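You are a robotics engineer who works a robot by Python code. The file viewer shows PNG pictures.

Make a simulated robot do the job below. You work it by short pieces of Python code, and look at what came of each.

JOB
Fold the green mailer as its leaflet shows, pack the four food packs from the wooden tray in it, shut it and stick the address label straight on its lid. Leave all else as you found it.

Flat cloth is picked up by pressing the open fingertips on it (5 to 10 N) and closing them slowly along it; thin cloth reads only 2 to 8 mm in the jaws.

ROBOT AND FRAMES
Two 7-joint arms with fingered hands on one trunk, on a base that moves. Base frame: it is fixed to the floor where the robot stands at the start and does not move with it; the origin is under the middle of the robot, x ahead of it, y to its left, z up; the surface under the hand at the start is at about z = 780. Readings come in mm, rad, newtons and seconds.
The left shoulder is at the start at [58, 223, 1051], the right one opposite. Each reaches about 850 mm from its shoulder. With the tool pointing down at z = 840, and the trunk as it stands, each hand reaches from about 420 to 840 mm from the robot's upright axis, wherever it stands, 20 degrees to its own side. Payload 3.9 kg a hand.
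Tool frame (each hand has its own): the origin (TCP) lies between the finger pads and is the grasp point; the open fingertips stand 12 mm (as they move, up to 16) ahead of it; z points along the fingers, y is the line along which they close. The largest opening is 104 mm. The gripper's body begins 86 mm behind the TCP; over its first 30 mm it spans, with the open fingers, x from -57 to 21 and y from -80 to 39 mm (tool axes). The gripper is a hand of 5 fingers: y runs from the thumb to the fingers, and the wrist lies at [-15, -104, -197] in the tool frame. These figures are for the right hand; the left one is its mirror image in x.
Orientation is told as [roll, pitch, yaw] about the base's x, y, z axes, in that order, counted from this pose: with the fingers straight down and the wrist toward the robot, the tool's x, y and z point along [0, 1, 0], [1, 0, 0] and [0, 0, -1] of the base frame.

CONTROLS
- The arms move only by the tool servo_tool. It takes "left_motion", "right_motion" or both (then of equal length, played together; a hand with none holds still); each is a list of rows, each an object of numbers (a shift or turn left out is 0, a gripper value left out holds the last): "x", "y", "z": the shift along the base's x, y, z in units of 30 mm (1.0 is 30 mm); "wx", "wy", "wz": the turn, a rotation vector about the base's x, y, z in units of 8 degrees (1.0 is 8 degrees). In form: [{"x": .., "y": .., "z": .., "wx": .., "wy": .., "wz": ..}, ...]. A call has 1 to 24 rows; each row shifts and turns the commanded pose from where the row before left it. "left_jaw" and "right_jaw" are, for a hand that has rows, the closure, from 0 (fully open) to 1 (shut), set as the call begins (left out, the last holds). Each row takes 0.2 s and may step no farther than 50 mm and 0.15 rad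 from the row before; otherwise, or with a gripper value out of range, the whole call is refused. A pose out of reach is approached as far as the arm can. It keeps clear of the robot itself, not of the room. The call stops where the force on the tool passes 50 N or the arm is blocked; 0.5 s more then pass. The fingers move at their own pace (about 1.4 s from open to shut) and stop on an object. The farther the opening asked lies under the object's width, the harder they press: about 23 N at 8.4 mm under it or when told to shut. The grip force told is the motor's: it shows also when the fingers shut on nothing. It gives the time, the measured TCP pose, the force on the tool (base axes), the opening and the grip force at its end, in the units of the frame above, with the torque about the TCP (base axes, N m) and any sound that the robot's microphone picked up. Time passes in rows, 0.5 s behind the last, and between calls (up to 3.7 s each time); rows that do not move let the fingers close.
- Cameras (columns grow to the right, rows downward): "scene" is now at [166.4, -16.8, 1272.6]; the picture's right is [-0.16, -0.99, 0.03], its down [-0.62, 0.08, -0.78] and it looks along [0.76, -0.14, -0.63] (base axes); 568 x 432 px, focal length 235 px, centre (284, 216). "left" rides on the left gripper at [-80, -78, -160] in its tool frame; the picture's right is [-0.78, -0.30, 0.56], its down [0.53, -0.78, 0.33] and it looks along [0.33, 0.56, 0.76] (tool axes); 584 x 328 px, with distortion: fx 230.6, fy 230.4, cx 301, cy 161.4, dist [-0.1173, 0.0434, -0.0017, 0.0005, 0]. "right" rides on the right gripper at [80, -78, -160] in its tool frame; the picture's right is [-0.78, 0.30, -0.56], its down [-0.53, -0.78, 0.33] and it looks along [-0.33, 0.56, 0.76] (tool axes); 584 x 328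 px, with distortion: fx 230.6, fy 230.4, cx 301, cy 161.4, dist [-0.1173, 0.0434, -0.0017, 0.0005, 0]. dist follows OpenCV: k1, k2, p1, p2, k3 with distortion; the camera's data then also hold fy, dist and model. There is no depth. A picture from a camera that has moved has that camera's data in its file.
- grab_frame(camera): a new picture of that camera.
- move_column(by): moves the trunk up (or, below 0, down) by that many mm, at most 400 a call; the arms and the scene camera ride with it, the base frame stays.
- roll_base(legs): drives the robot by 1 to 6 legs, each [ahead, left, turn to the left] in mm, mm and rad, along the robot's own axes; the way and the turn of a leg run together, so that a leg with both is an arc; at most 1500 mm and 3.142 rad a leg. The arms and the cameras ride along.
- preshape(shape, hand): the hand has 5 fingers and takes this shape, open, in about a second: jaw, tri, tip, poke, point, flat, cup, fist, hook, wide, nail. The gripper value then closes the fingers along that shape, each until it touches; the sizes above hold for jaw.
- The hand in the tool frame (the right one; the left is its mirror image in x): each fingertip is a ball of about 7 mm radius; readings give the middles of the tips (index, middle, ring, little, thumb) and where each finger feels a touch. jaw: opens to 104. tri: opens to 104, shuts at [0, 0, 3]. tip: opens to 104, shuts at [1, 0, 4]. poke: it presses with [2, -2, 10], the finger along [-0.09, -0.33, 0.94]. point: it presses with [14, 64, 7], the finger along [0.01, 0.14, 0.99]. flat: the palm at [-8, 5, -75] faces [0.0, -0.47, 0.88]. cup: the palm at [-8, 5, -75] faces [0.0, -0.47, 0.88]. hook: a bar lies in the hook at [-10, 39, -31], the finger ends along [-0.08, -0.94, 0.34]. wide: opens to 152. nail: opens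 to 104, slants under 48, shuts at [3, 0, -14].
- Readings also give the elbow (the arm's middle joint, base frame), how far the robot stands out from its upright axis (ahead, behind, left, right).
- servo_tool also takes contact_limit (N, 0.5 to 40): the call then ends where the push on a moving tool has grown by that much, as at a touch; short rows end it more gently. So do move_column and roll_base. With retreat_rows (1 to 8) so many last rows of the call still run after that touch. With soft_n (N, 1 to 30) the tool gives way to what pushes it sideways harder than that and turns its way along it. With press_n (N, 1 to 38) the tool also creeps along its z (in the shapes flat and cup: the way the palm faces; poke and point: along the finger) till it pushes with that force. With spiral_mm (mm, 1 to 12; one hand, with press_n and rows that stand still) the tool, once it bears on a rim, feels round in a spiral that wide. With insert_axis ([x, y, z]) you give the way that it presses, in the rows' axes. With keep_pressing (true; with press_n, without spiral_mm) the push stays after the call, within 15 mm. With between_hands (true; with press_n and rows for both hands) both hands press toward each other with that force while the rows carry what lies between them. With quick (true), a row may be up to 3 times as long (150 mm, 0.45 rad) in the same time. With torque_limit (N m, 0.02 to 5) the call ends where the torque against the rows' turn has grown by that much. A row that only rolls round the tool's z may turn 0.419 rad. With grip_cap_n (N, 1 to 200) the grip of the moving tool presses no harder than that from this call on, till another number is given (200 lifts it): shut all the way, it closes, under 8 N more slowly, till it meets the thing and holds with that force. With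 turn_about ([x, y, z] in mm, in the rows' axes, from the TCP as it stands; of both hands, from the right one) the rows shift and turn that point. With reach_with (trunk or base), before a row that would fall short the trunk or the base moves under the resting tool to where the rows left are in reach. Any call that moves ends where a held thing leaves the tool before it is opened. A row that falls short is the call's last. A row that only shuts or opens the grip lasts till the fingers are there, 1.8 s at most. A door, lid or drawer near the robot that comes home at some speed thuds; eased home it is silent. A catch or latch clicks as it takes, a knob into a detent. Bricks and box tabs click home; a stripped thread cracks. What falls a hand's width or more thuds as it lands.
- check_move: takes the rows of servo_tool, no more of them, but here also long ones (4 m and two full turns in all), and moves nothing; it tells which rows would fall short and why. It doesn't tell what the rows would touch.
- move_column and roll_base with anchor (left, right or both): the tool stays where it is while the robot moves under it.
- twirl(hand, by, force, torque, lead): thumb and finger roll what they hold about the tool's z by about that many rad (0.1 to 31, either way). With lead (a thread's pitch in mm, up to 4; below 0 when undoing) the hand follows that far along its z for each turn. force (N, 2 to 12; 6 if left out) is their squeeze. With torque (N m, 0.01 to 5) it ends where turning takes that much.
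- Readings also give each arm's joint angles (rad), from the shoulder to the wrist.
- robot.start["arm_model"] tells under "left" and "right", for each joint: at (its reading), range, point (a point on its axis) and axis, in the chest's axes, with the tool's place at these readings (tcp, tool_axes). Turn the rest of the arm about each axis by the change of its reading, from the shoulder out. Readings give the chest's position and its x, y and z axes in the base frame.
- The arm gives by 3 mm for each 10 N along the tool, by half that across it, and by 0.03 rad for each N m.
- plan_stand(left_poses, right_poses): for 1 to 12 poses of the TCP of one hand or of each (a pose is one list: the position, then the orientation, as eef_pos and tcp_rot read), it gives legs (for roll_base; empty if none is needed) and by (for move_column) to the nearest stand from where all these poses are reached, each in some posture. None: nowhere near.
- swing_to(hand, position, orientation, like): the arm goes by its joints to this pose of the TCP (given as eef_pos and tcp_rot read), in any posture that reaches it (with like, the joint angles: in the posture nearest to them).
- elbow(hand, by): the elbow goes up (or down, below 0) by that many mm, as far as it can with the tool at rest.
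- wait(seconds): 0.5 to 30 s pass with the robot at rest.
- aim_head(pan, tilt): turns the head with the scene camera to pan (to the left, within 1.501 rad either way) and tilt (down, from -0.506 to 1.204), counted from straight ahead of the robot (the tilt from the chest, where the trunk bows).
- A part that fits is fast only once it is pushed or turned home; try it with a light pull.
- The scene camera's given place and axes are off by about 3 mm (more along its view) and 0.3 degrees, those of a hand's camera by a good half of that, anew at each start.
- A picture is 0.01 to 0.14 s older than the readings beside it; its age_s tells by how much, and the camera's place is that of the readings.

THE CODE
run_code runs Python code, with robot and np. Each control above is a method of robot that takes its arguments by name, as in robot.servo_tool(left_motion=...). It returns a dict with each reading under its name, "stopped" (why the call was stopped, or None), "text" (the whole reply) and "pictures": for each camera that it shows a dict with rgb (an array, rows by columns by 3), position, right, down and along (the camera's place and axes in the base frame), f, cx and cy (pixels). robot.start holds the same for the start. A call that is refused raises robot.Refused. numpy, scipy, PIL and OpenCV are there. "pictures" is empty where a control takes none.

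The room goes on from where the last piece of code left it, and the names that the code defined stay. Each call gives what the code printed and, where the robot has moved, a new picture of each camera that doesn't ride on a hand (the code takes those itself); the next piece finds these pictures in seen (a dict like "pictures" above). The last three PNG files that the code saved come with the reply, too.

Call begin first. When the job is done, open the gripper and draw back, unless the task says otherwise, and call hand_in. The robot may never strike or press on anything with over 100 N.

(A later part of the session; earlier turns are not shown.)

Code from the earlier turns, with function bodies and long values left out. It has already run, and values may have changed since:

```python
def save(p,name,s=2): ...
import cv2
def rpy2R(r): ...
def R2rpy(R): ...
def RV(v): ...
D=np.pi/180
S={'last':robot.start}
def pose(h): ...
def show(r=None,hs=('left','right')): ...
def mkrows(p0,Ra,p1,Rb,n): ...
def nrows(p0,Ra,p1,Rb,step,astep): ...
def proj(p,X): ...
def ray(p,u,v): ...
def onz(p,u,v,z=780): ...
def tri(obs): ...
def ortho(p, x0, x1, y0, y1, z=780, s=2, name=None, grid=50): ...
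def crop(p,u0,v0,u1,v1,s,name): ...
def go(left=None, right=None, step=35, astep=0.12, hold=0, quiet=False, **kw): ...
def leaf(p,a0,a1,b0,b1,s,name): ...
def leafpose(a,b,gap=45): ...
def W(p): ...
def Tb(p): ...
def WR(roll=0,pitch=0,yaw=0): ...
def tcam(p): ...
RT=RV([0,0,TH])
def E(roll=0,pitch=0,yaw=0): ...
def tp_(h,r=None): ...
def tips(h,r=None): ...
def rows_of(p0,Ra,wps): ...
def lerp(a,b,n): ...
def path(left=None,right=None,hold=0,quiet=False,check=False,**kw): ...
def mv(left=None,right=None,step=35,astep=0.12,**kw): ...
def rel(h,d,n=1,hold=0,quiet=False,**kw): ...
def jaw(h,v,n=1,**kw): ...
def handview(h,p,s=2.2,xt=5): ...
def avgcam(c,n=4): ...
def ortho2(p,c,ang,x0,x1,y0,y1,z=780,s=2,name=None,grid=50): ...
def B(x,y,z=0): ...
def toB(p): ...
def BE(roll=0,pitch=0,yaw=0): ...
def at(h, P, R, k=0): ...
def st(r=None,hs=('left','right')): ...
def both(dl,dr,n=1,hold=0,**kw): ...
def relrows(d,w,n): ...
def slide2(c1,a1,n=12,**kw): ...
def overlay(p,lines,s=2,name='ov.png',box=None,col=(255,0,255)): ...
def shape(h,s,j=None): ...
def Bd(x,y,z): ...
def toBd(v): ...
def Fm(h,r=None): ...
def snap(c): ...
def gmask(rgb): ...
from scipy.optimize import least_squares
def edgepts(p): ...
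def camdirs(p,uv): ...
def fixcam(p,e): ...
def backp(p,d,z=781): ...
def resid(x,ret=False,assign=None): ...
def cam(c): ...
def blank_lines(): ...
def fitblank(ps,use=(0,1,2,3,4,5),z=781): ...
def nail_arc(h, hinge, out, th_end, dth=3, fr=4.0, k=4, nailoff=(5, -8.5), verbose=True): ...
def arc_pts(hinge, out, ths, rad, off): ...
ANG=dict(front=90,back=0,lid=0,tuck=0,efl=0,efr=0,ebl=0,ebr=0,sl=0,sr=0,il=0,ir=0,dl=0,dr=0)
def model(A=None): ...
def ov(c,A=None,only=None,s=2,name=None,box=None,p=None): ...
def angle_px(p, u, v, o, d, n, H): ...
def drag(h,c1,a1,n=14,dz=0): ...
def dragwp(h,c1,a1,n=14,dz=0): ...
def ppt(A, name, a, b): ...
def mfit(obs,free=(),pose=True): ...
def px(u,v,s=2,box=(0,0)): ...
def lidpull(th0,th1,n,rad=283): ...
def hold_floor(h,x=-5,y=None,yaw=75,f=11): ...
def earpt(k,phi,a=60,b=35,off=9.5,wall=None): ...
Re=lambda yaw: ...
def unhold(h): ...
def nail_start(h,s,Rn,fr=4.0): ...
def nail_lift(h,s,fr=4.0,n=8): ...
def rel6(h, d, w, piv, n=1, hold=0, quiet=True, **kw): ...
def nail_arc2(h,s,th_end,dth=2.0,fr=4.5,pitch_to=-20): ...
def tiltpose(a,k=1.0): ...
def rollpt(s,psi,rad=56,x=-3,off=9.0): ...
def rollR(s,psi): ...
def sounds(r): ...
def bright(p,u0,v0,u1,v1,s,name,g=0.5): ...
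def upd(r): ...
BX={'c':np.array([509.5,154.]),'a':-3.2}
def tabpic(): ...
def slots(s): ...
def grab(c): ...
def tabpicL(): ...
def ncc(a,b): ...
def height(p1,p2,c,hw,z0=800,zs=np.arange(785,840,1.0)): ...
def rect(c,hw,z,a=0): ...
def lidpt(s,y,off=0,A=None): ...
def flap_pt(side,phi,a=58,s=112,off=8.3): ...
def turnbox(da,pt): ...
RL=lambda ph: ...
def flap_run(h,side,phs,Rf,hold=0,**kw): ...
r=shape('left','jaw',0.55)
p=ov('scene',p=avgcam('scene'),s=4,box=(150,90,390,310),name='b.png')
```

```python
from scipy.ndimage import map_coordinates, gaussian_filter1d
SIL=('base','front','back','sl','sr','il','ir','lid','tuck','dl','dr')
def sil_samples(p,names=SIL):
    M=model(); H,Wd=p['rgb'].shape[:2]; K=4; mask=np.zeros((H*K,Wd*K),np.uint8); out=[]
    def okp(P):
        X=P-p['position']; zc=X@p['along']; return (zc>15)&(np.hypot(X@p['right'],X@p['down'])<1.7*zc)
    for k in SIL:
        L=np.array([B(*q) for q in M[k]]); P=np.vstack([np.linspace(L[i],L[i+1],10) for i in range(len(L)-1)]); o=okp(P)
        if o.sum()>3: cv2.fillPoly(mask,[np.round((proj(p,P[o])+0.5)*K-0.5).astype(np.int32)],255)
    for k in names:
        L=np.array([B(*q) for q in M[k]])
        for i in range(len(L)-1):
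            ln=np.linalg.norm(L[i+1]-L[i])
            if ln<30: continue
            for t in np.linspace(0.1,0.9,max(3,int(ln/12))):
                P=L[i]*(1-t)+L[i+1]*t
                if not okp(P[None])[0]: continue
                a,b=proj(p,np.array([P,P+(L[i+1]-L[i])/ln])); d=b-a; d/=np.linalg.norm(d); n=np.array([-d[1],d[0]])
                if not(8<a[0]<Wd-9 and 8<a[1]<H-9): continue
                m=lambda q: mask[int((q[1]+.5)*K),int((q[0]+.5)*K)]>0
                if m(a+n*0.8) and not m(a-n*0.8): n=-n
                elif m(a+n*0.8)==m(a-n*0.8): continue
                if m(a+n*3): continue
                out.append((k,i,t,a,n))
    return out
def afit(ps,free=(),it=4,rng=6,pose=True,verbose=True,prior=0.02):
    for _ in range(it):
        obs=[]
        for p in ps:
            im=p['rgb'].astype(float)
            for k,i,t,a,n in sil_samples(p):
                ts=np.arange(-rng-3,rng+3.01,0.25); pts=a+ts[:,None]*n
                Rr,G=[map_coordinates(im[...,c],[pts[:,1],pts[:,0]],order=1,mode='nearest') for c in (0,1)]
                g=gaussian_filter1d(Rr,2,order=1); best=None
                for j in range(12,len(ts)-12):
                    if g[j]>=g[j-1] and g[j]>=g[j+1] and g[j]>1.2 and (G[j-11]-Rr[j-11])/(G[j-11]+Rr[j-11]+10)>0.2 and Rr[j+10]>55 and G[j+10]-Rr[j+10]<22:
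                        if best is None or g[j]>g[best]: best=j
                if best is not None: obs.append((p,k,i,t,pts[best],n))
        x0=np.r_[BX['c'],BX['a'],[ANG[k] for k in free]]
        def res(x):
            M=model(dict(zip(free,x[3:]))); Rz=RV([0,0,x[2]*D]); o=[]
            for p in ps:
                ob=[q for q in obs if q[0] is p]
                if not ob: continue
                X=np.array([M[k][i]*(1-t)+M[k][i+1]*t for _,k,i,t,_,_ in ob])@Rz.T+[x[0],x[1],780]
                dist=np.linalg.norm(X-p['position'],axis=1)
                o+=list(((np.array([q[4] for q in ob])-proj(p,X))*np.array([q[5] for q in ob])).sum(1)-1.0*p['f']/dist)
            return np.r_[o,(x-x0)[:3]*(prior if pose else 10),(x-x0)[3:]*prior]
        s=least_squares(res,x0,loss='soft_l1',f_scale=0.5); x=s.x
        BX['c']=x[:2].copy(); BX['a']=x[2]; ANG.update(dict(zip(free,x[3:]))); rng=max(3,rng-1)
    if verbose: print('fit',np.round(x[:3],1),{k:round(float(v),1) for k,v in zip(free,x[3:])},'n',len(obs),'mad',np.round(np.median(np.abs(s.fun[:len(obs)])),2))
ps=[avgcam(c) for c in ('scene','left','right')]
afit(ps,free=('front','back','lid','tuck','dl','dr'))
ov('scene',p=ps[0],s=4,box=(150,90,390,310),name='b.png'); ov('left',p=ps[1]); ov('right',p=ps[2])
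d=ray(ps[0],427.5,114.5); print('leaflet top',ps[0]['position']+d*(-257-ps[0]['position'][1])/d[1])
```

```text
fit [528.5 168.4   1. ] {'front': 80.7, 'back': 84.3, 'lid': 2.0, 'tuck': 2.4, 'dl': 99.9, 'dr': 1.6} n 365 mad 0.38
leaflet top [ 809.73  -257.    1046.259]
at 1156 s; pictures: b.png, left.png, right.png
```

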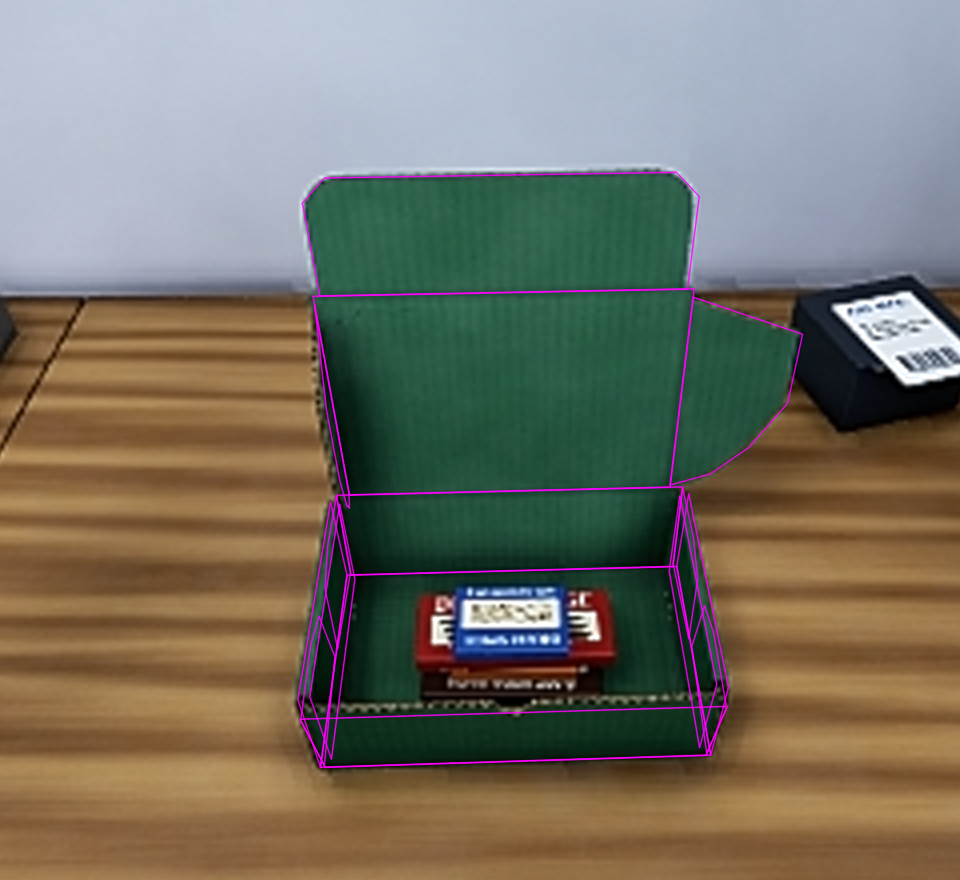

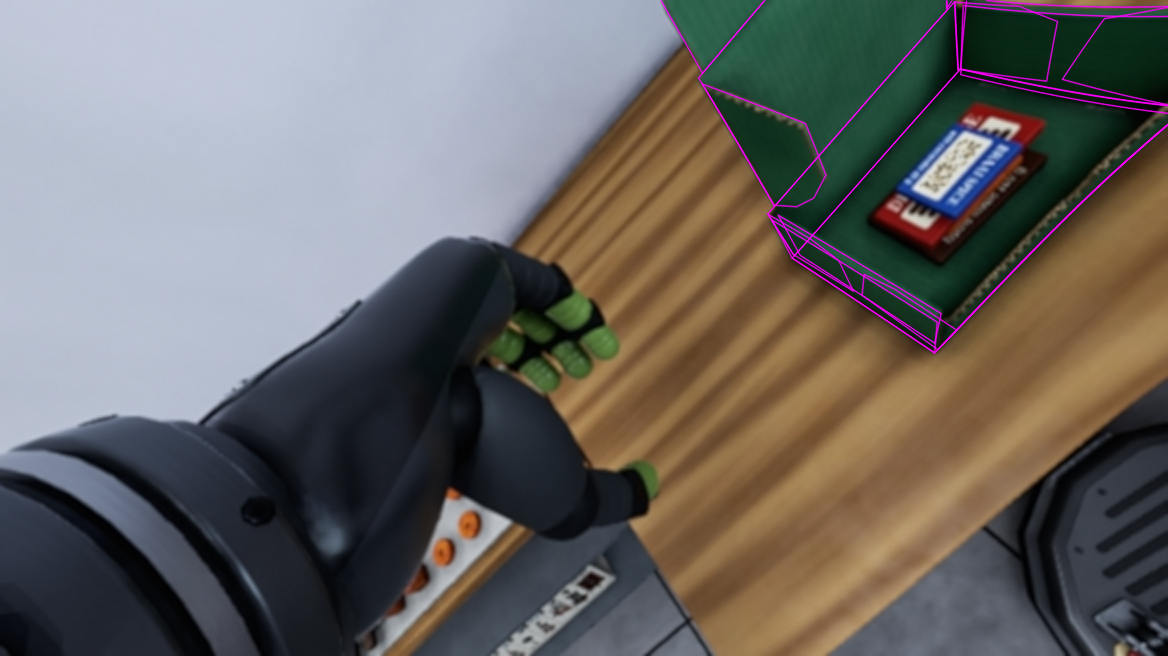

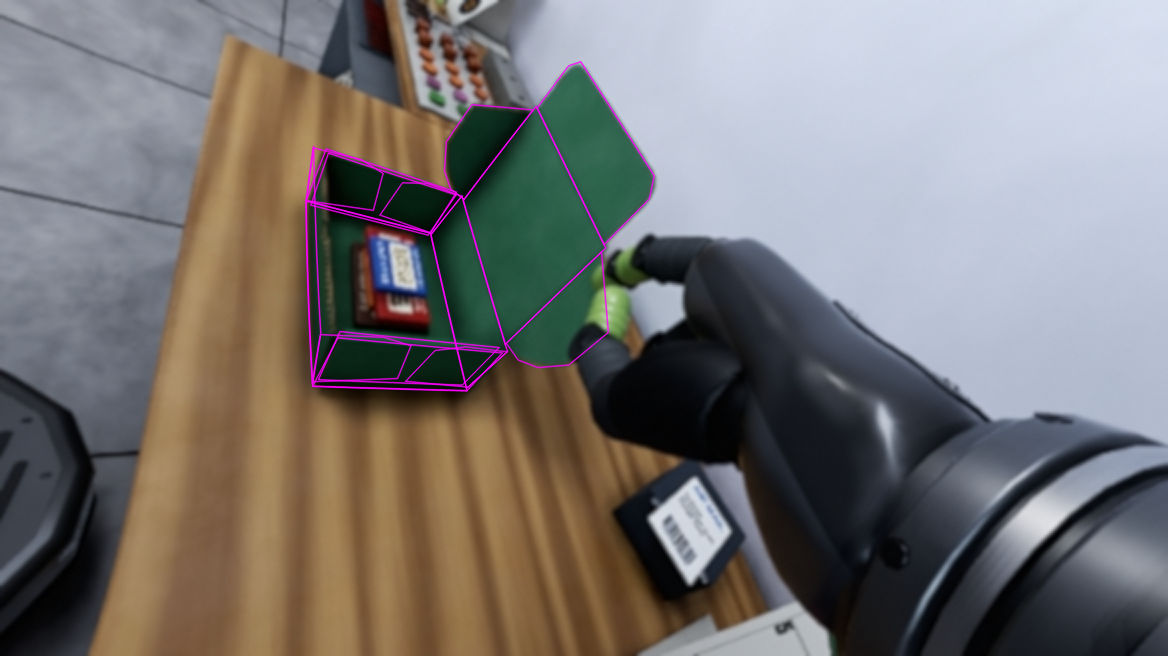

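```python
ANG.update(front=87,back=86.5,lid=-1,tuck=0,dr=0)
afit(ps,free=('lid','dl'))
r=mv(left=(B(0,60,370),BE(0,0,0)),right=at('right',B(90,-260,200),BE(0,-30,75)),hold=0)
lp=90-ANG['back']-ANG['lid']
r=mv(left=(B(*lidpt(250,-87,-1)),BE(0,lp,0)),hold=3)
ps=[avgcam(c) for c in ('scene','left','right')]
afit(ps,free=('lid','dl'))
ov('left',p=ps[1]); ov('right',p=ps[2]);
```

```text
fit [528.6 168.7   1.1] {'lid': -0.5, 'dl': 100.0} n 341 mad 0.43
L [ 527.2  227.9 1149. ] rpy [ 0.1 -0.2  1.1] F [-0.3 -0.6  0.2] w 46.3 gf 0.0
R [ 621.6 -145.6  948.6] rpy [ -0.1 -29.9  76.5] F [ 0.5 -0.2  0.4] w 96.2 gf 0.0
L [ 633.2   85.1 1107.8] rpy [0.1 4.3 1.1] F [ 0.4 -0.   0.2] w 46.3 gf 0.1
fit [529.2 169.4   0.9] {'lid': -0.7, 'dl': 99.3} n 255 mad 0.7
at 1161 s; pictures: scene, left.png, right.png
```

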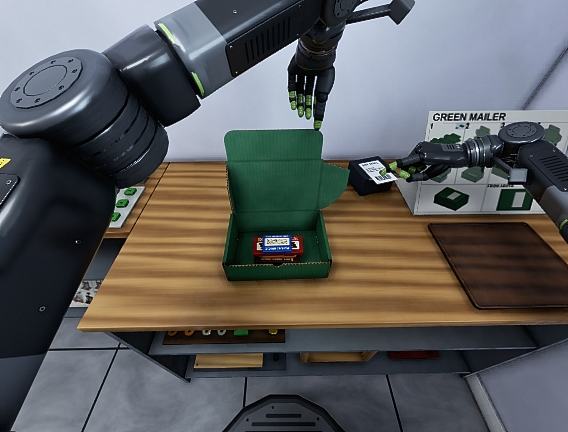

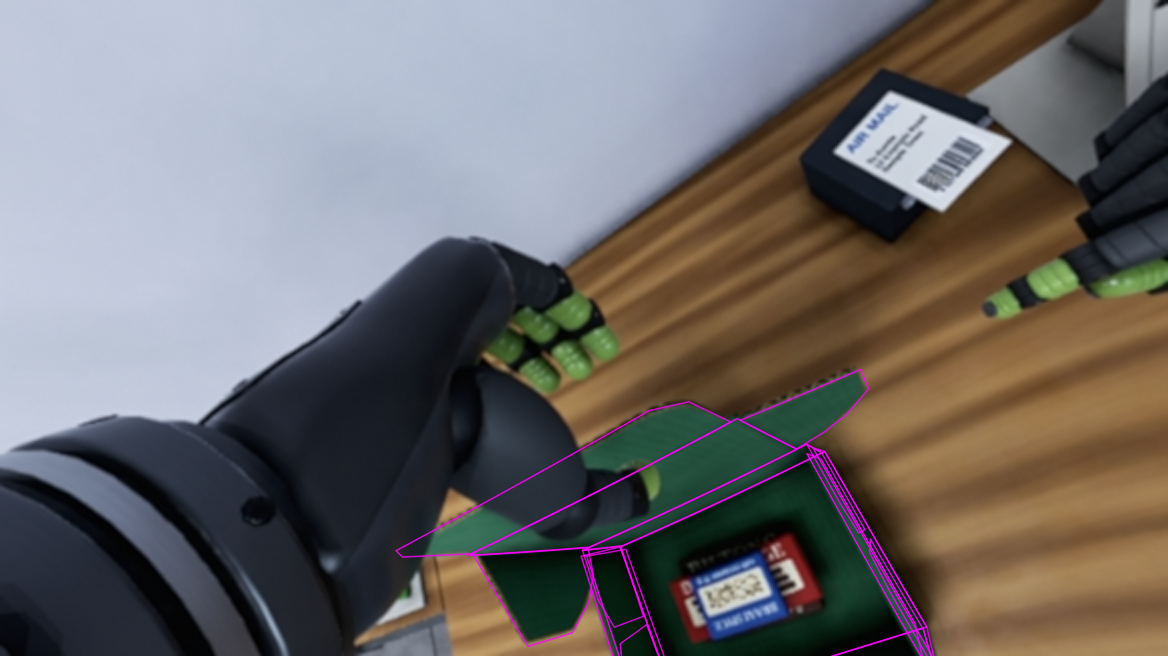

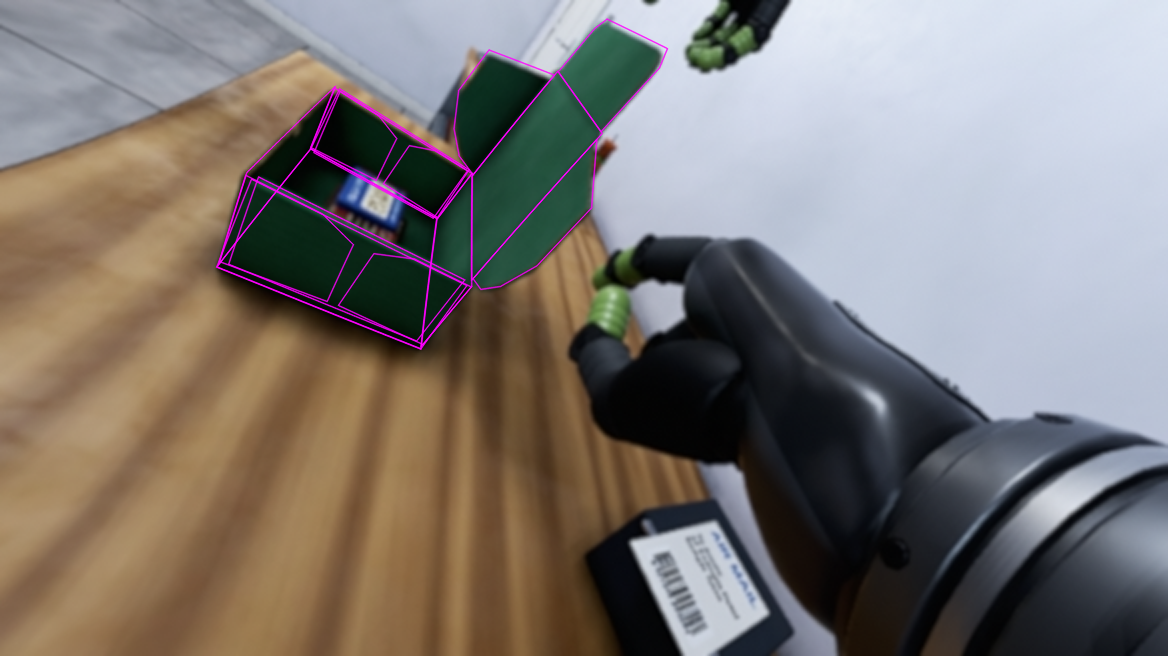

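```python
r=mv(left=(B(*lidpt(178,-87,-1)),BE(0,lp,0)),step=8,hold=1,contact_limit=2.5)
r=jaw('left',0.8,n=3)
r=jaw('left',1.0,n=6,grip_cap_n=15); 
r=jaw('left',1.0,n=2,grip_cap_n=200); st(r,('left',))
assert sum(t is not None for t in r['left_touch'])>=4
ps=[avgcam(c) for c in ('scene','left','right')]
afit(ps,free=('lid',))
RR=lambda ph: BE(0,-30,78-ph*0.1)
r=mv(right=at('right',B(*flap_pt(-1,0,a=110,off=22)),RR(0)),quiet=True,step=20)
r=mv(right=at('right',B(*flap_pt(-1,0,a=58,off=22)),RR(0)),step=10,hold=1,contact_limit=2)
r=mv(right=at('right',B(*flap_pt(-1,0,a=58,off=11)),RR(0)),step=4,hold=1,quiet=True)
r=flap_run('right',-1,list(range(0,51,3)),RR,hold=2)
q=ov('right',A={'dr':48},only=('tuck','lid','dr','front','sr'))
q=ov('left',A={'dr':48},only=('tuck','lid','dr','front','sr'))
```

```text
L [ 629.3   83.9 1036.9] rpy [0.1 4.3 1.1] F [-0.4  0.6 -0.5] w 46.3 gf 0.2
L [ 629.6   83.7 1036.9] rpy [0.1 4.2 0.9] F [0.2 1.1 0.4] w 0.0 gf 23.2
   left_touch : [[-8.1, -0.9, 4.6], [11.0, -1.5, 3.5], [26.9, -1.9, 1.4], [43.2, -2.1, -12.0], [-0.8, -4.6, 3.1]]
fit [528.7 167.3   2. ] {'lid': 0.3} n 231 mad 0.56
R [652.6 -55.6 937.3] rpy [  0.4 -30.1  79.7] F [ 0.1 -0.3  0.2] w 96.2 gf 0.1
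   left_touch : [[-2.0, 0.4, 3.1], [10.9, -1.0, 3.6], [27.9, -2.2, -0.2], [43.3, -4.2, -12.2], [-0.1, -4.0, 1.7]]
48 [  51.9 -158.4  193.6] [  52.5 -157.   192.5] F [ 1.7 -1.4  0.3] Fo [-1.3 -0.1  0.4] [18.8, 67.6, 4.5]
at 1180 s; pictures: scene, right.png, left.png
```

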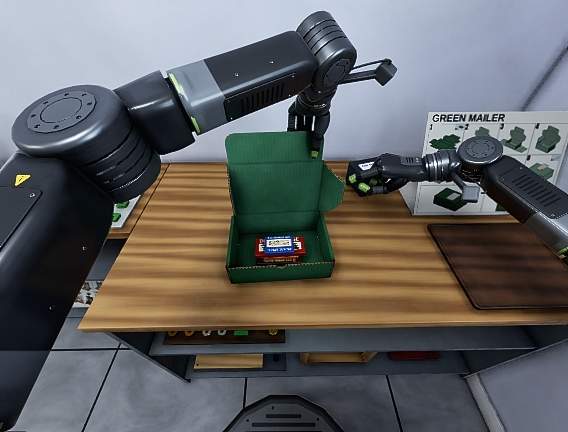

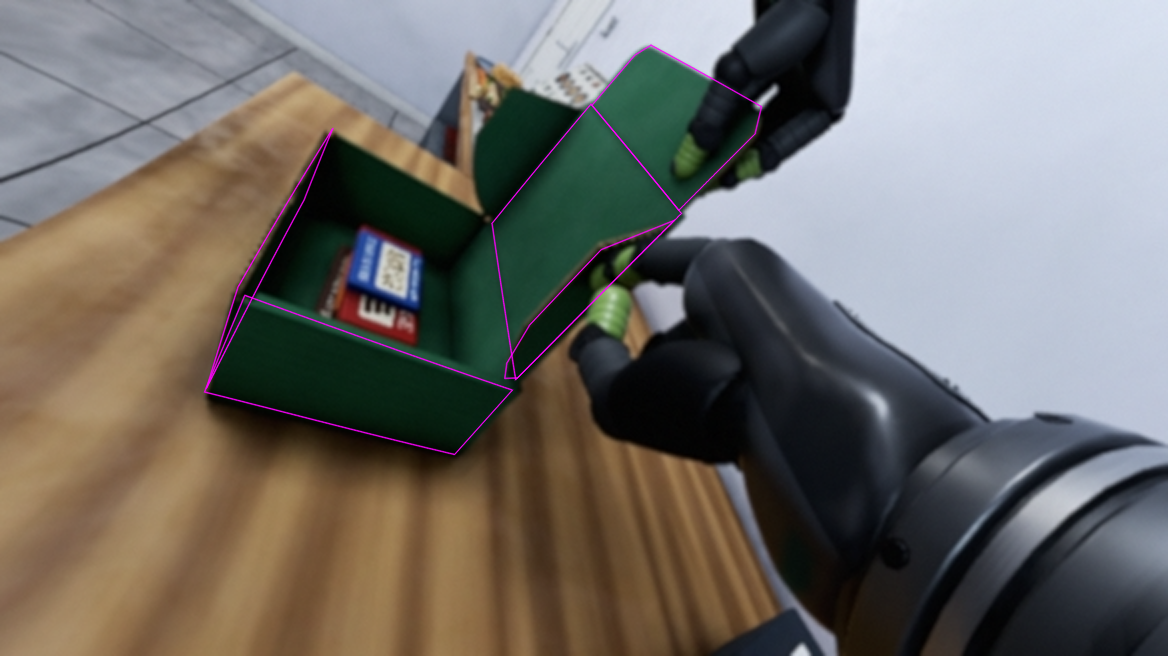

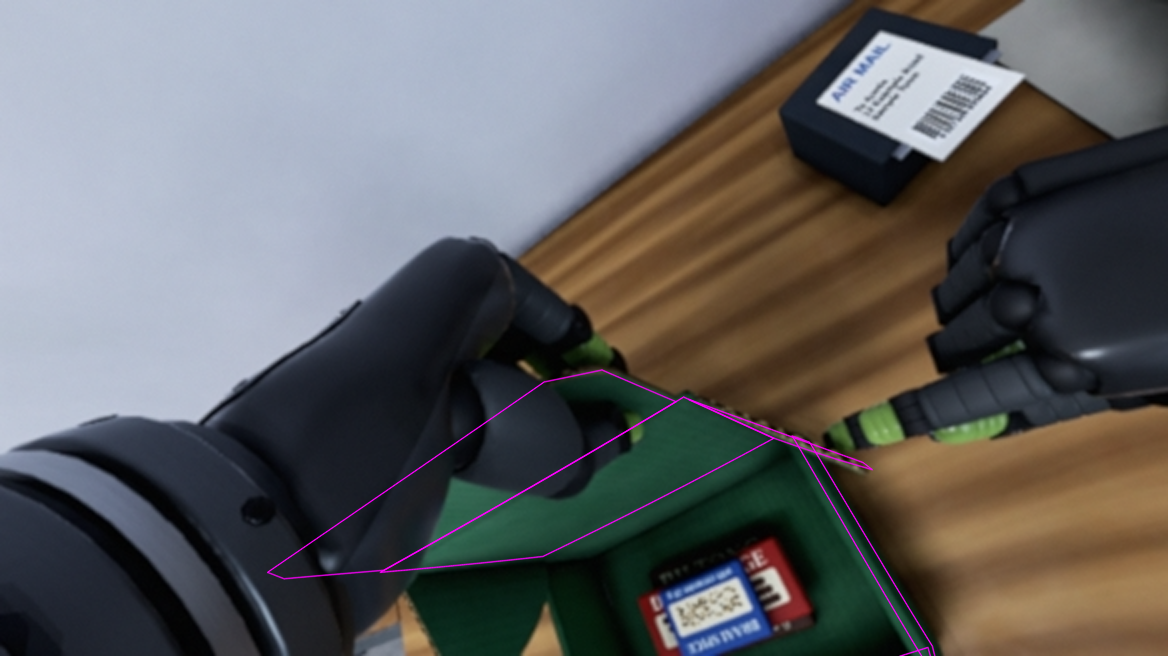

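```python
r=flap_run('right',-1,list(range(52,127,4))+[126],RR,hold=4)
r=upd(robot.wait(seconds=2))
q=ov('left',A={'dr':126},only=('tuck','lid','dr','front','sr'),name='a.png',s=4,box=(260,170,460,328))
r=flap_run('right',-1,list(range(120,58,-6)),RR,hold=3)
q=ov('left',A={'dr':90},only=('tuck','lid','dr','front','sr'),s=4,box=(260,170,460,328))
p=ov('scene',A={'dr':90},p=avgcam('scene'),s=4,box=(150,90,390,310),name='b.png')
```

```text
126 [ 37.7 -85.  191.3] [ 38.3 -84.6 193.3] F [-0.3 -1.6  0.1] Fo [0.7 1.5 0.2] [10.1, 69.0, 5.0]
60 [  43.9 -146.2  192.5] [  44.  -148.2  193. ] F [ 0.  -0.2  0.2] Fo [-0.   0.6  0.4] 0
at 1190 s; pictures: scene, a.png, left.png, b.png
```

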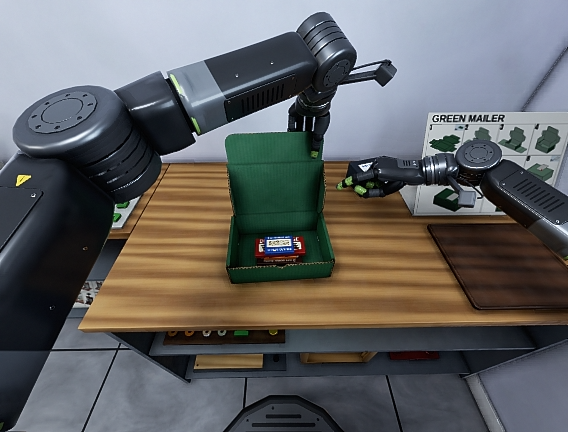

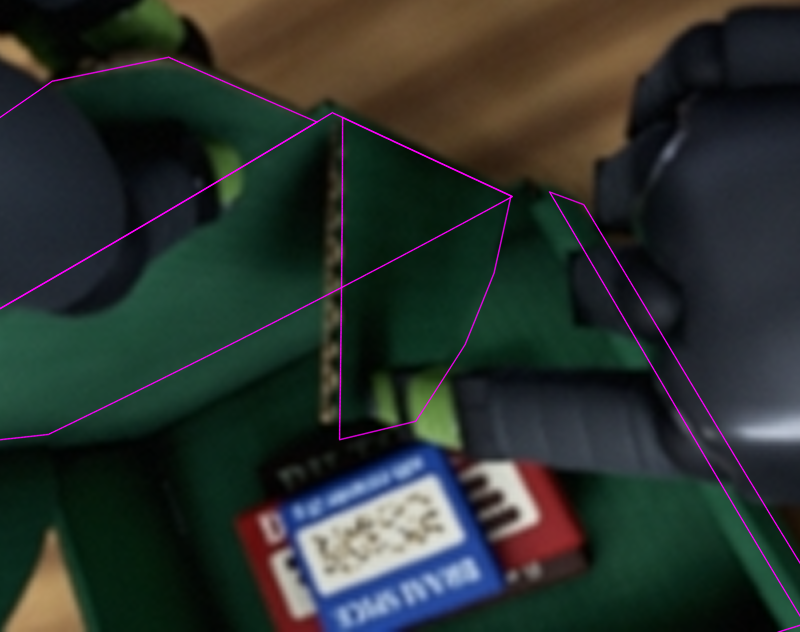

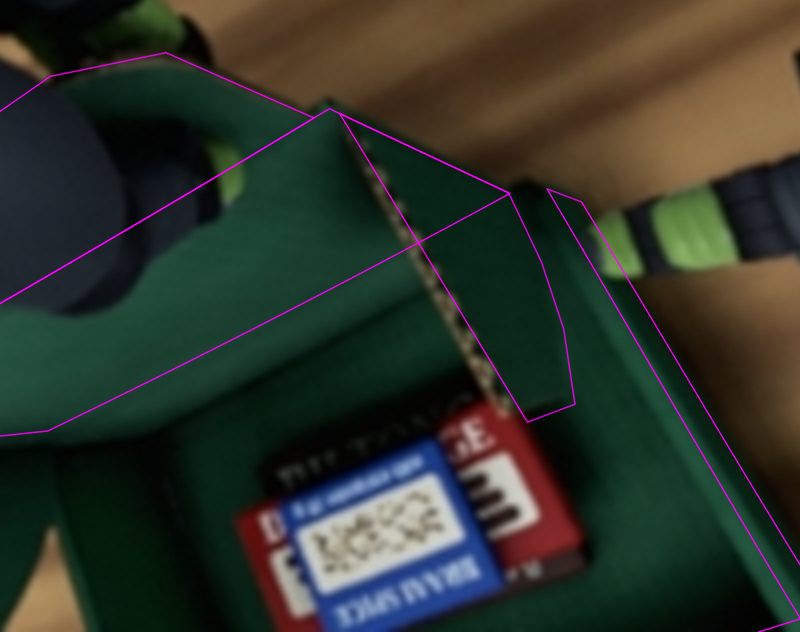

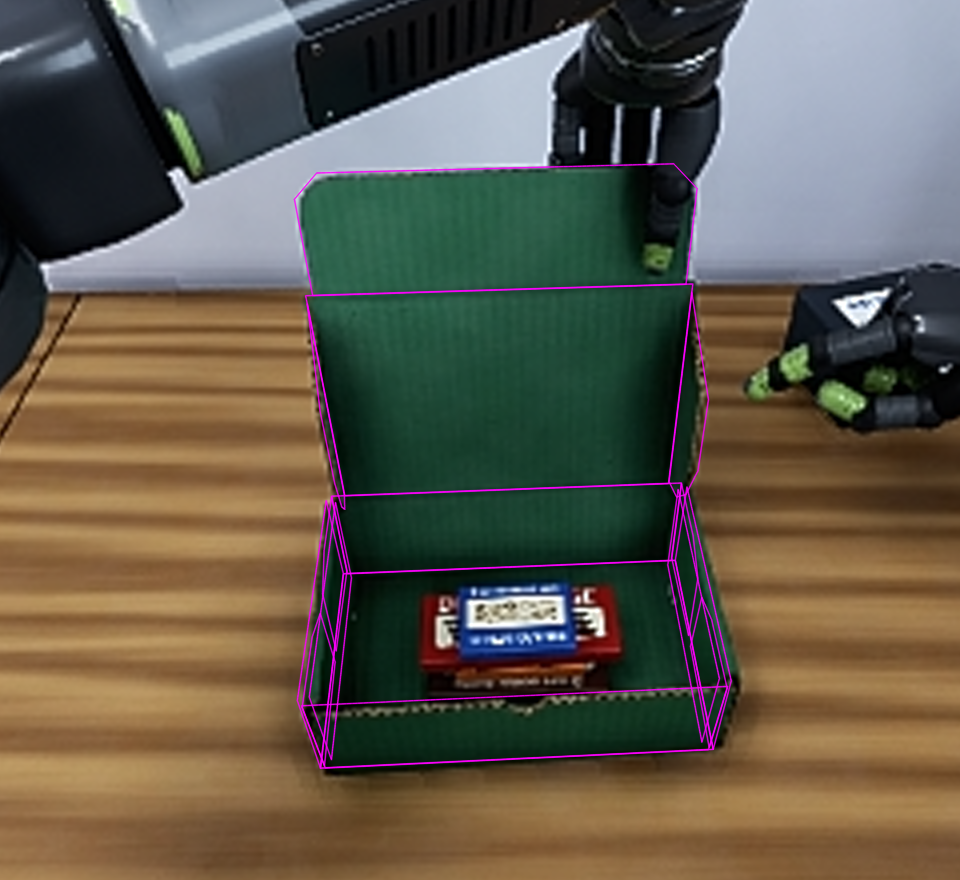

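```python
ANG['dr']=92
r=mv(right=at('right',B(-10,-240,230),RR(60)),quiet=True)
r=jaw('left',0.55,n=4)
r=mv(left=(B(*lidpt(265,-87,-1)),BE(0,lp,0)),step=15,quiet=True)
r=mv(left=(B(20,150,370),BE(0,0,-40)),hold=1,quiet=True)
r=shape('left','point',0.0)
ps=[avgcam(c) for c in ('scene','left','right')]
afit(ps,free=('lid','dl','dr','tuck'))
def Rside(h,yaw,up=0):
    # hand on edge, index on top, finger along yaw (box frame), nose up by 'up' degrees
    z=np.array([np.cos(yaw*D)*np.cos(up*D),np.sin(yaw*D)*np.cos(up*D),np.sin(up*D)])
    x=np.array([0,0,1.])-z*z[2]; x/=np.linalg.norm(x)
    if h=='left': x=-x
    return RV([0,0,BX['a']*D])@np.c_[x,np.cross(z,x),z]
Rb=Rside('right',40,0)
path(right=[at('right',B(-40,-170,240),Rside('right',55,-20)),at('right',B(-30,-60,222),Rb),at('right',B(*lidpt(142,10,8.3)),Rb),at('right',B(*lidpt(122,10,8.3)),Rb)],check=True)
ov('scene',p=ps[0],s=4,box=(150,90,390,310),name='b.png'); ov('right',p=ps[2]);
```

```text
fit [527.3 164.    4. ] {'lid': -1.3, 'dl': 99.4, 'dr': 96.0, 'tuck': 8.0} n 360 mad 0.37
right hand would fall short: row 1, 2, 3 (row 1: joint 3, 4, 5 at its end (1 is at the shoulder); short by 23.0 mm and 0.244 rad; another posture of the arm reaches the last pose; with reach_with the robot looks for a place from which the rows are in reach)
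right fingertips at the last pose, as now bent (base frame): [[629.0, -96.0, 981.0], [551.0, -48.0, 957.0], [545.0, -47.0, 942.0], [542.0, -48.0, 930.0], [593.0, -74.0, 985.0]]
at 1201 s; pictures: scene, b.png, right.png
```

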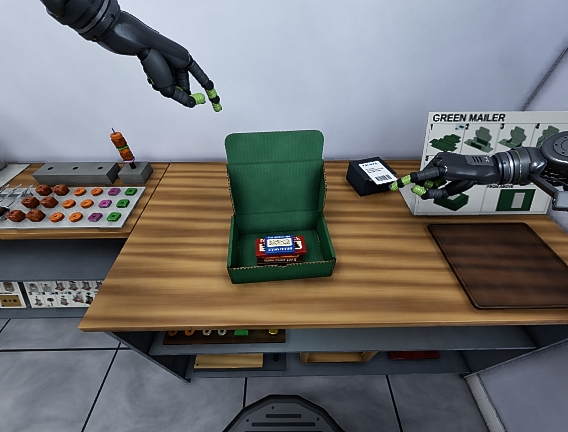

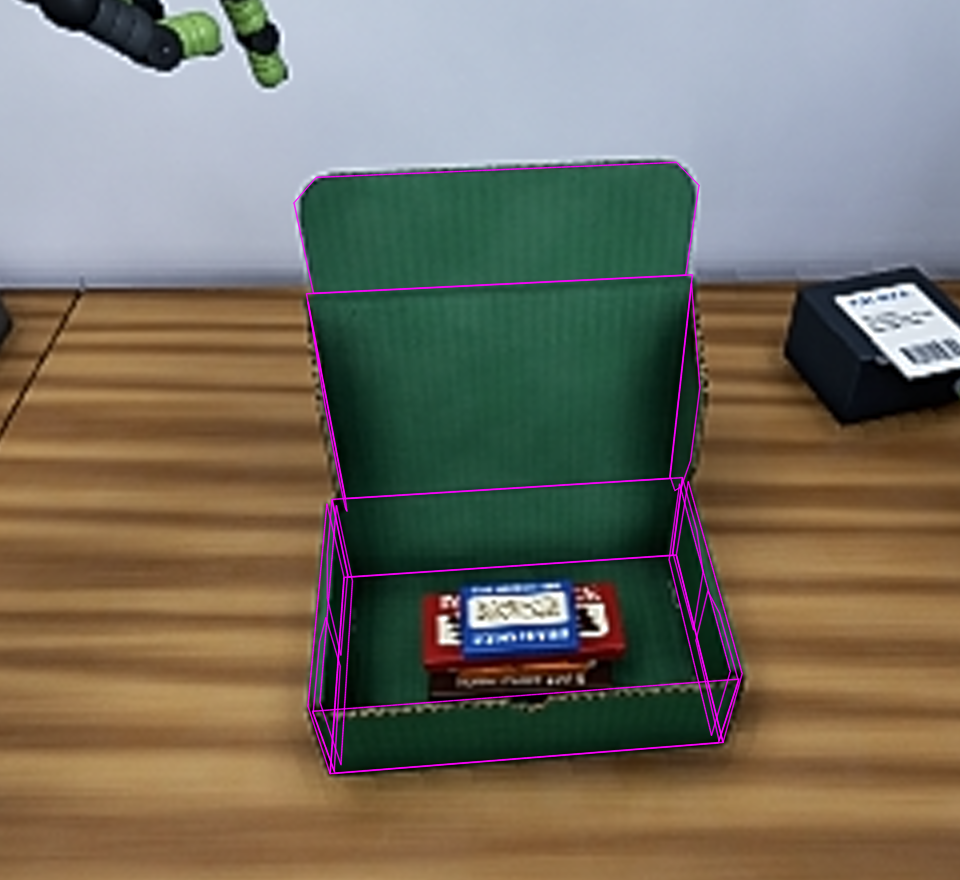

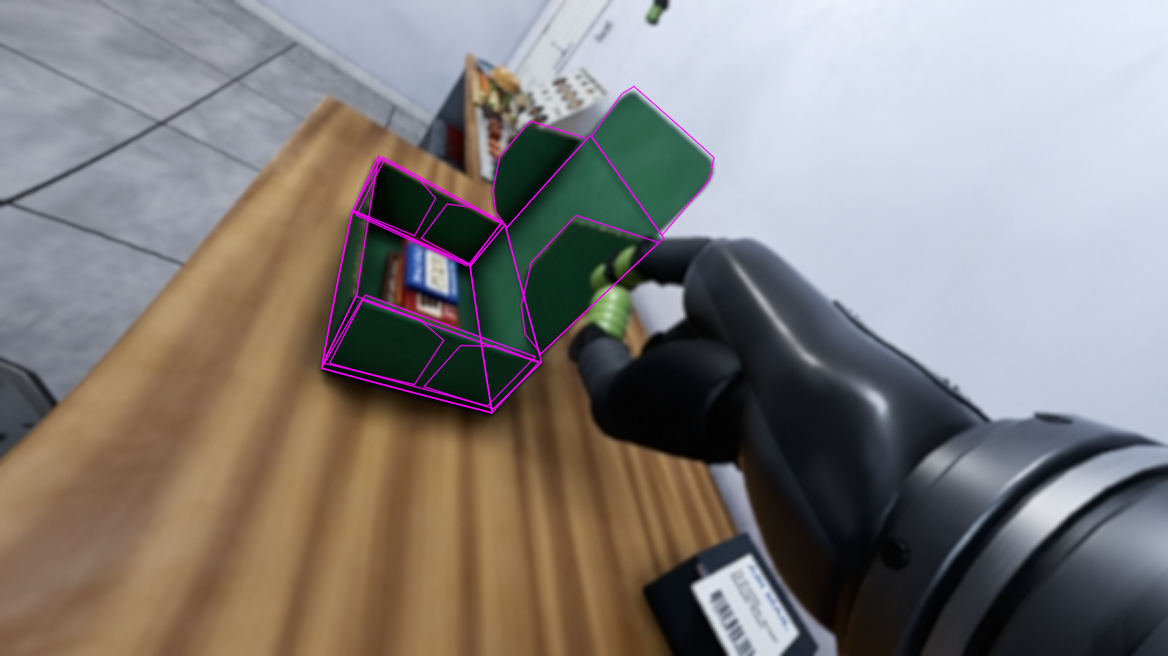

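```python
AM=robot.start['arm_model']
print(AM['right'])
r=S['last']; print(r['right_joint angles'],r['left_joint angles'],Tb(r['right_elbow']),Tb(r['left_elbow']),Tb(r['chest position']),r['chest axes'])
```

```text
{'at': [0.85626, 2.29633, -0.56566, 2.35515, 1.88304, -0.75835, 0.41486], 'range': [[-1.15192, 2.96706], [-0.40143, 2.56563], [-2.56563, 2.56563], [0.03491, 2.51327], [-2.86234, 2.86234], [-2.00713, 2.00713], [-3.00197, 3.00197]], 'point': [[39.3, -151.8, 0.8], [39.3, -221.3, 0.9], [-10.0, -294.8, 43.7], [-108.0, -473.3, 151.2], [-10.1, -462.1, 158.6], [187.4, -405.3, 150.0], [227.4, -405.4, 112.3]], 'axis': [[-0.0003, -1.0, 0.0016], [-0.6549, -0.001, -0.7558], [-0.5017, -0.7473, 0.4357], [-0.1262, 0.5615, 0.8178], [0.9601, 0.2764, -0.0417], [0.2761, -0.9147, 0.295], [0.7269, -0.002, -0.6867]], 'slides': [False, False, False, False, False, False, False], 'tcp': [323.4, -390.7, -27.0], 'tool_axes': [[0.0007, 1.0, -0.0021], [0.9859, -0.0004, 0.1673], [0.1673, -0.0022, -0.9859]]}
[1.274, 1.18, -1.045, 1.466, 2.461, -1.173, -1.223] [1.981, 0.768, -1.23, 1.592, 1.669, -1.484, 0.243] [ 191.383 -358.839 1059.7  ] [ 301.801  594.331 1189.9  ] [  24.17   160.889 1110.   ] [[0.8962, -0.432, -0.1006], [0.4343, 0.9008, 0.0008], [0.0903, -0.0444, 0.9949]]
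at 1201 s; pictures: none, as the robot has not moved
```

```python
def FK(h,q,r=None):
    r=r or S['last']; m=AM[h]; R=np.eye(3); t=np.zeros(3); P=[]
    for i in range(7):
        p=np.array(m['point'][i]); P.append(R@p+t)
        Ri=RV(np.array(m['axis'][i])*(q[i]-m['at'][i])); t=R@(p-Ri@p)+t; R=R@Ri
    C=np.array(r['chest axes']).T; c=np.array(r['chest position'])
    f=lambda x: RT.T@(C@x+c)
    return f(R@np.array(m['tcp'])+t), RT.T@C@R@np.array(m['tool_axes']).T, [f(x) for x in P]
for h in ('left','right'):
    p,R,P=FK(h,S['last'][h+'_joint angles']); print(p,tp_(h)[0],np.abs(R-tp_(h)[1]).max(),P[3],P[1])
from scipy.spatial.transform import Rotation as Rot
def IK(h,pose,q0,w=0.0):
    lo,hi=np.array(AM[h]['range']).T
    def res(q):
        p,R,_=FK(h,q); return np.r_[(p-pose[0])/100,Rot.from_matrix(R@pose[1].T).as_rotvec()*2,(q-q0)*0.003]
    s=least_squares(res,np.clip(q0,lo+.06,hi-.06),bounds=(lo+.05,hi-.05)); return s.x,np.linalg.norm(s.fun[:6])
def postures(h,pose,n=40):
    lo,hi=np.array(AM[h]['range']).T; out=[]; rs=np.random.RandomState(1)
    for i in range(n):
        q,e=IK(h,pose,lo+(hi-lo)*rs.rand(7))
        if e<0.01: out.append((q,FK(h,q)[2][3],np.min(np.r_[q-lo,hi-q])))
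    return sorted(out,key=lambda t:t[1][2])
for q,e,m in postures('right',at('right',B(*lidpt(142,10,8.3)),Rb)): print(np.round(q,2),np.round(e),round(m,2))
print('--')
for q,e,m in postures('right',at('right',B(-30,-60,222),Rb)): print(np.round(q,2),np.round(e),round(m,2))
```

```text
[ 541.967  322.058 1151.418] [ 543.792  319.336 1150.6  ] 0.004180188635198454 [ 303.928  596.184 1188.494] [  66.289  385.173 1106.415]
[ 526.085 -127.306  979.901] [ 528.508 -128.701  979.1  ] 0.0004998582827870912 [ 190.399 -359.068 1061.822] [  60.502  -60.903 1106.774]
[ 0.37 -0.16 -0.66  1.92 -0.76 -0.85  2.18] [163.   2. 801.] 0.24
[ 0.25 -0.33 -0.53  1.92 -0.73 -0.7   1.95] [126.  54. 806.] 0.07
[ 0.24 -0.35 -0.52  1.92 -0.73 -0.68  1.92] [122.  60. 808.] 0.05
[ 0.24 -0.35 -0.52  1.92 -0.73 -0.68  1.92] [122.  60. 808.] 0.05
[ 0.24 -0.35 -0.52  1.92 -0.73 -0.68  1.92] [122.  60. 808.] 0.05
[ 0.24 -0.35 -0.52  1.92 -0.73 -0.68  1.92] [122.  60. 808.] 0.05
[ 0.49 -0.03 -0.79  1.92 -0.75 -0.97  2.35] [197. -37. 809.] 0.37
[ 0.58  0.05 -0.88  1.92  2.42  1.06 -0.67] [223. -64. 821.] 0.45
[ 0.8   0.19 -1.12  1.92 -0.65 -1.24  2.71] [ 276. -109.  864.] 0.29
[ 0.8   0.19 -1.12  1.92 -0.64 -1.25  2.71] [ 277. -109.  865.] 0.29
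[ 1.06  0.27 -1.39  1.92 -0.53 -1.4   2.95] [ 324. -134.  925.] 0.05
[ 1.06  0.27 -1.39  1.92 -0.53 -1.4   2.95] [ 324. -134.  925.] 0.05
[ 1.16  0.29 -1.49  1.92  2.67  1.45 -0.09] [ 340. -138.  953.] 0.19
[ 1.41  0.28 -1.75  1.92  2.81  1.55  0.14] [ 368. -135. 1020.] 0.05
[ 1.41  0.28 -1.75  1.92  2.81  1.55  0.14] [ 368. -135. 1020.] 0.05
[ 1.46  0.27 -1.8   1.92 -0.3  -1.57 -2.95] [ 373. -133. 1034.] 0.05
[ 1.46  0.27 -1.8   1.92 -0.3  -1.57 -2.95] [ 373. -132. 1035.] 0.05
[ 1.58  0.23 -1.93  1.92 -0.21 -1.6  -2.82] [ 381. -121. 1071.] 0.18
[ 2.14 -0.21 -2.52  1.92  0.31 -1.57 -2.06] [ 353.   14. 1235.] 0.05
[ 2.14 -0.21 -2.52  1.92  0.31 -1.57 -2.06] [ 353.   14. 1235.] 0.05
--
[ 0.09  0.08 -0.72  2.39 -0.75 -0.95  2.13] [ 73. -74. 779.] 0.13
[ 0.11  0.09 -0.73  2.39 -0.75 -0.96  2.15] [ 77. -79. 779.] 0.13
[-0.04 -0.09 -0.61  2.39 -0.67 -0.8   1.9 ] [ 32. -19. 782.] 0.13
[-0.05 -0.11 -0.6   2.39 -0.65 -0.78  1.88] [ 28. -14. 783.] 0.13
[ 0.22  0.21 -0.83  2.39  2.37  1.08 -0.85] [ 112. -115.  787.] 0.13
[-0.2  -0.35 -0.49  2.39 -0.44 -0.62  1.47] [-12.  62. 811.] 0.05
[-0.2  -0.35 -0.49  2.39 -0.44 -0.62  1.47] [-12.  62. 811.] 0.05
[-0.2  -0.35 -0.49  2.39 -0.44 -0.62  1.47] [-12.  62. 811.] 0.05
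[ 0.56  0.43 -1.13  2.39 -0.76 -1.37  2.61] [ 201. -182.  836.] 0.13
[ 0.61  0.45 -1.18  2.39 -0.75 -1.41  2.65] [ 213. -188.  845.] 0.13
[ 0.8   0.5  -1.35  2.39  2.44  1.54 -0.34] [ 253. -204.  883.] 0.13
[ 1.01  0.52 -1.55  2.39 -0.64 -1.66  2.95] [ 291. -210.  927.] 0.05
[ 1.01  0.52 -1.55  2.39 -0.64 -1.66  2.95] [ 291. -210.  927.] 0.05
[ 1.08  0.52 -1.62  2.39  2.52  1.7  -0.14] [ 302. -210.  943.] 0.13
[ 1.46  0.45 -1.97  2.39 -0.43 -1.89 -2.95] [ 354. -189. 1036.] 0.05
[ 1.46  0.45 -1.97  2.39 -0.43 -1.89 -2.95] [ 354. -189. 1036.] 0.05
[ 1.46  0.45 -1.97  2.39 -0.43 -1.89 -2.95] [ 354. -189. 1036.] 0.05
[ 1.61  0.38 -2.11  2.39  2.81  1.95  0.35] [ 369. -169. 1078.] 0.05
[ 1.61  0.38 -2.11  2.39  2.81  1.95  0.35] [ 369. -169. 1078.] 0.05
[ 1.64  0.36 -2.13  2.39 -0.31 -1.96 -2.76] [ 371. -165. 1086.] 0.05
[ 1.64  0.36 -2.13  2.39 -0.31 -1.96 -2.76] [ 371. -165. 1086.] 0.05
[ 1.64  0.36 -2.13  2.39 -0.31 -1.96 -2.76] [ 371. -165. 1086.] 0.05
at 1201 s; pictures: none, as the robot has not moved
```

```python
Rb=Rside('right',58,0)
q0=np.array(S['last']['right_joint angles'])
for tgt in (at('right',B(*lidpt(142,55,8.3)),Rb),at('right',B(-10,-10,222),Rb),at('right',B(-20,-120,250),Rb)):
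    q,e=IK('right',tgt,np.array([1.1,0.5,-1.3,1.8,2.5,1.0,-0.3])); print(np.round(q,2),e,np.round(FK('right',q)[2][3]),np.round(FK('right',q)[2][5]))
wp=[]
for t in np.linspace(0,1,21)[1:]:
    p,R,P=FK('right',q0*(1-t)+q*t); wp.append((p,R))
    if int(round(t*20))%2==0: print(np.round(toB(p+R@[14,63,0])),np.round(R2rpy(R)/D),np.round(P[3]),np.round(P[5]))
path(right=wp,check=True)
```

```text
[ 1.03  0.37 -1.32  1.95  2.7   1.01 -0.23] 1.5730587663858101e-06 [ 312. -164.  923.] [370. 130. 971.]
[ 0.91  0.63 -1.36  2.35  2.62  1.14 -0.24] 2.862113077435109e-06 [ 261. -240.  919.] [277.  58. 972.]
[ 0.54  0.96 -0.83  2.46  2.81  0.76 -0.34] 0.06826728954855517 [ 154. -323.  932.] [282. -55. 995.]
[  -0. -194.  236.] [  5. -35.  66.] [ 192. -356. 1050.] [ 483. -276. 1079.]
[  11. -160.  243.] [ 13. -40.  57.] [ 193. -353. 1037.] [ 474. -241. 1059.]
[  18. -131.  253.] [ 24. -43.  45.] [ 193. -350. 1024.] [ 461. -208. 1041.]
[  22. -110.  262.] [ 37. -44.  31.] [ 192. -346. 1011.] [ 443. -177. 1025.]
[ 23. -96. 270.] [ 51. -42.  17.] [ 189. -343.  997.] [ 422. -149. 1012.]
[ 21. -89. 275.] [ 63. -38.   4.] [ 184. -339.  984.] [ 397. -124. 1002.]
[ 17. -89. 276.] [ 74. -30.  -7.] [ 179. -335.  970.] [ 370. -101.  995.]
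[ 10. -95. 272.] [ 81. -21. -15.] [ 172. -331.  957.] [342. -83. 992.]
[  -0. -105.  262.] [ 87. -11. -21.] [ 164. -327.  945.] [312. -67. 992.]
[ -15. -119.  248.] [ 91.  -0. -27.] [ 154. -323.  932.] [282. -55. 995.]
every row is in reach
right fingertips at the last pose, as now bent (base frame): [[488.0, -181.0, 1028.0], [400.0, -161.0, 1002.0], [395.0, -162.0, 987.0], [392.0, -164.0, 975.0], [447.0, -172.0, 1031.0]]
at 1201 s; pictures: scene
```

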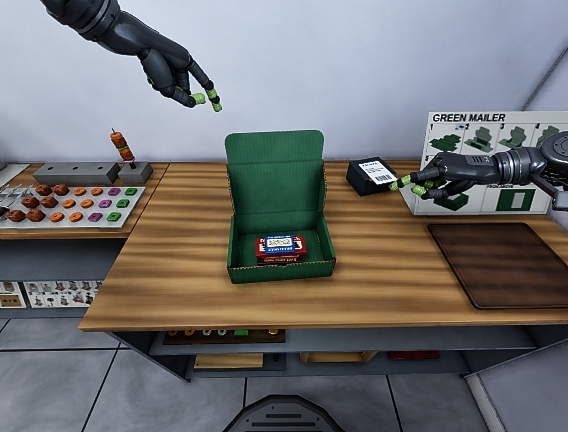

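```python
from scipy.spatial import cKDTree
def boxcloud(A=None):
    M=model(A); P=[]
    for k in SIL:
        L=M[k]; c=L[:-1].mean(0)
        for i in range(len(L)-1):
            for t in np.linspace(0,1,max(2,int(np.linalg.norm(L[i+1]-L[i])/6))):
                e=L[i]*(1-t)+L[i+1]*t; P+=list(np.linspace(e,c,14))
    return np.array(P)
HP=[(x,y,z) for x in (-58,-30,0,24) for y in (-52,-20,10,41) for z in (-129,-90,-60)]+[(x,41,z) for x in (-55,-30,-5) for z in (-30,-45)]+[(14,y,z) for y in (56,70) for z in (0,-30,-60,-85)]+[(14,63,7),(27,31,-26),(18,31,-17),(22,-10,-25),(15,-50,-50),(80,-78,-160),(100,-78,-160)]
HP=np.array(HP,float)
def clear(h,wp,A=None,pts=None):
    T=cKDTree(boxcloud(A)); Q=(HP if pts is None else pts)*([1,1,1] if h=='right' else [-1,1,1]); o=[]
    for p,R in wp: o.append(T.query(np.array([toB(x) for x in p+Q@R.T]))[0].min())
    return np.round(o)
q,e=IK('right',at('right',B(-10,-20,240),Rb),np.array([0.91,0.63,-1.36,2.35,2.62,1.14,-0.24]))
wp=[]
for t in np.linspace(0,1,25)[1:]:
    p,R,P=FK('right',q0*(1-t)+q*t); wp.append((p+Bd(-35,0,15)*np.sin(np.pi*t) if False else p+np.array([-35,0,15])*np.sin(np.pi*t),R))
print(clear('right',wp))
path(right=wp,check=True)
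```

```text
[110.  89.  69.  53.  43.  41.  48.  49.  38.  31.  27.  28.  32.  33.  32.  33.  37.  43.  51.  59.  68.  76.  77.  75.]
every row is in reach
right fingertips at the last pose, as now bent (base frame): [[528.0, -90.0, 1020.0], [440.0, -68.0, 996.0], [434.0, -69.0, 981.0], [431.0, -71.0, 969.0], [488.0, -80.0, 1024.0]]
at 1201 s; pictures: scene
```

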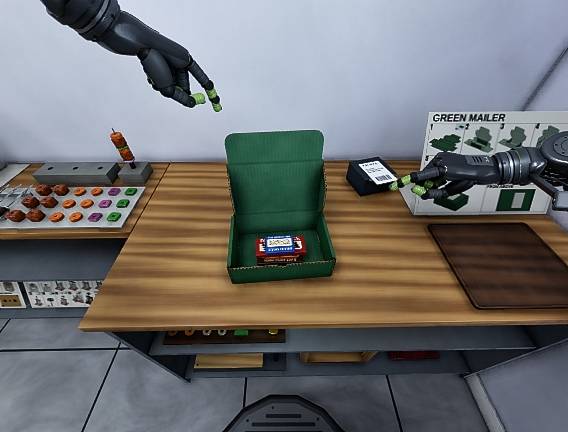

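```python
wp=[(p+np.array([-8,0,10])*np.sin(np.pi*(i+1)/24),R) for i,(p,R) in enumerate(wp)]
r=path(right=wp,hold=2)
print(r['right_joint angles'],Tb(r['right_elbow']),toB(tips('right')[0]))
ps=[avgcam(c) for c in ('scene','left','right')]
afit(ps,free=('lid','dl','dr','tuck'))
ov('left',p=ps[1]); ov('right',p=ps[2]);
wp2=lerp(tp_('right'),at('right',B(*lidpt(142,55,9)),Rb),10); print(clear('right',wp2)); path(right=wp2,check=True)
```

```text
R [ 459.5  171.8 1005.9] rpy [ 89.7  -0.3 -28.3] F [ 0.3  0.  -0.2] w 0.0 gf 0.0
[0.942, 0.654, -1.337, 2.402, 2.677, 1.176, -0.269] [ 264.23  -248.626  931.5  ] [-13.772 -21.369 240.717]
fit [526.  162.6   4.4] {'lid': -2.3, 'dl': 99.5, 'dr': 96.1, 'tuck': 11.1} n 304 mad 0.38
[74. 70. 64. 60. 55. 45. 34. 24. 14.  4.]
every row is in reach
right fingertips at the last pose, as now bent (base frame): [[650.0, -55.0, 1000.0], [561.0, -35.0, 975.0], [555.0, -35.0, 960.0], [552.0, -38.0, 948.0], [609.0, -46.0, 1003.0]]
at 1208 s; pictures: scene, left.png, right.png
```

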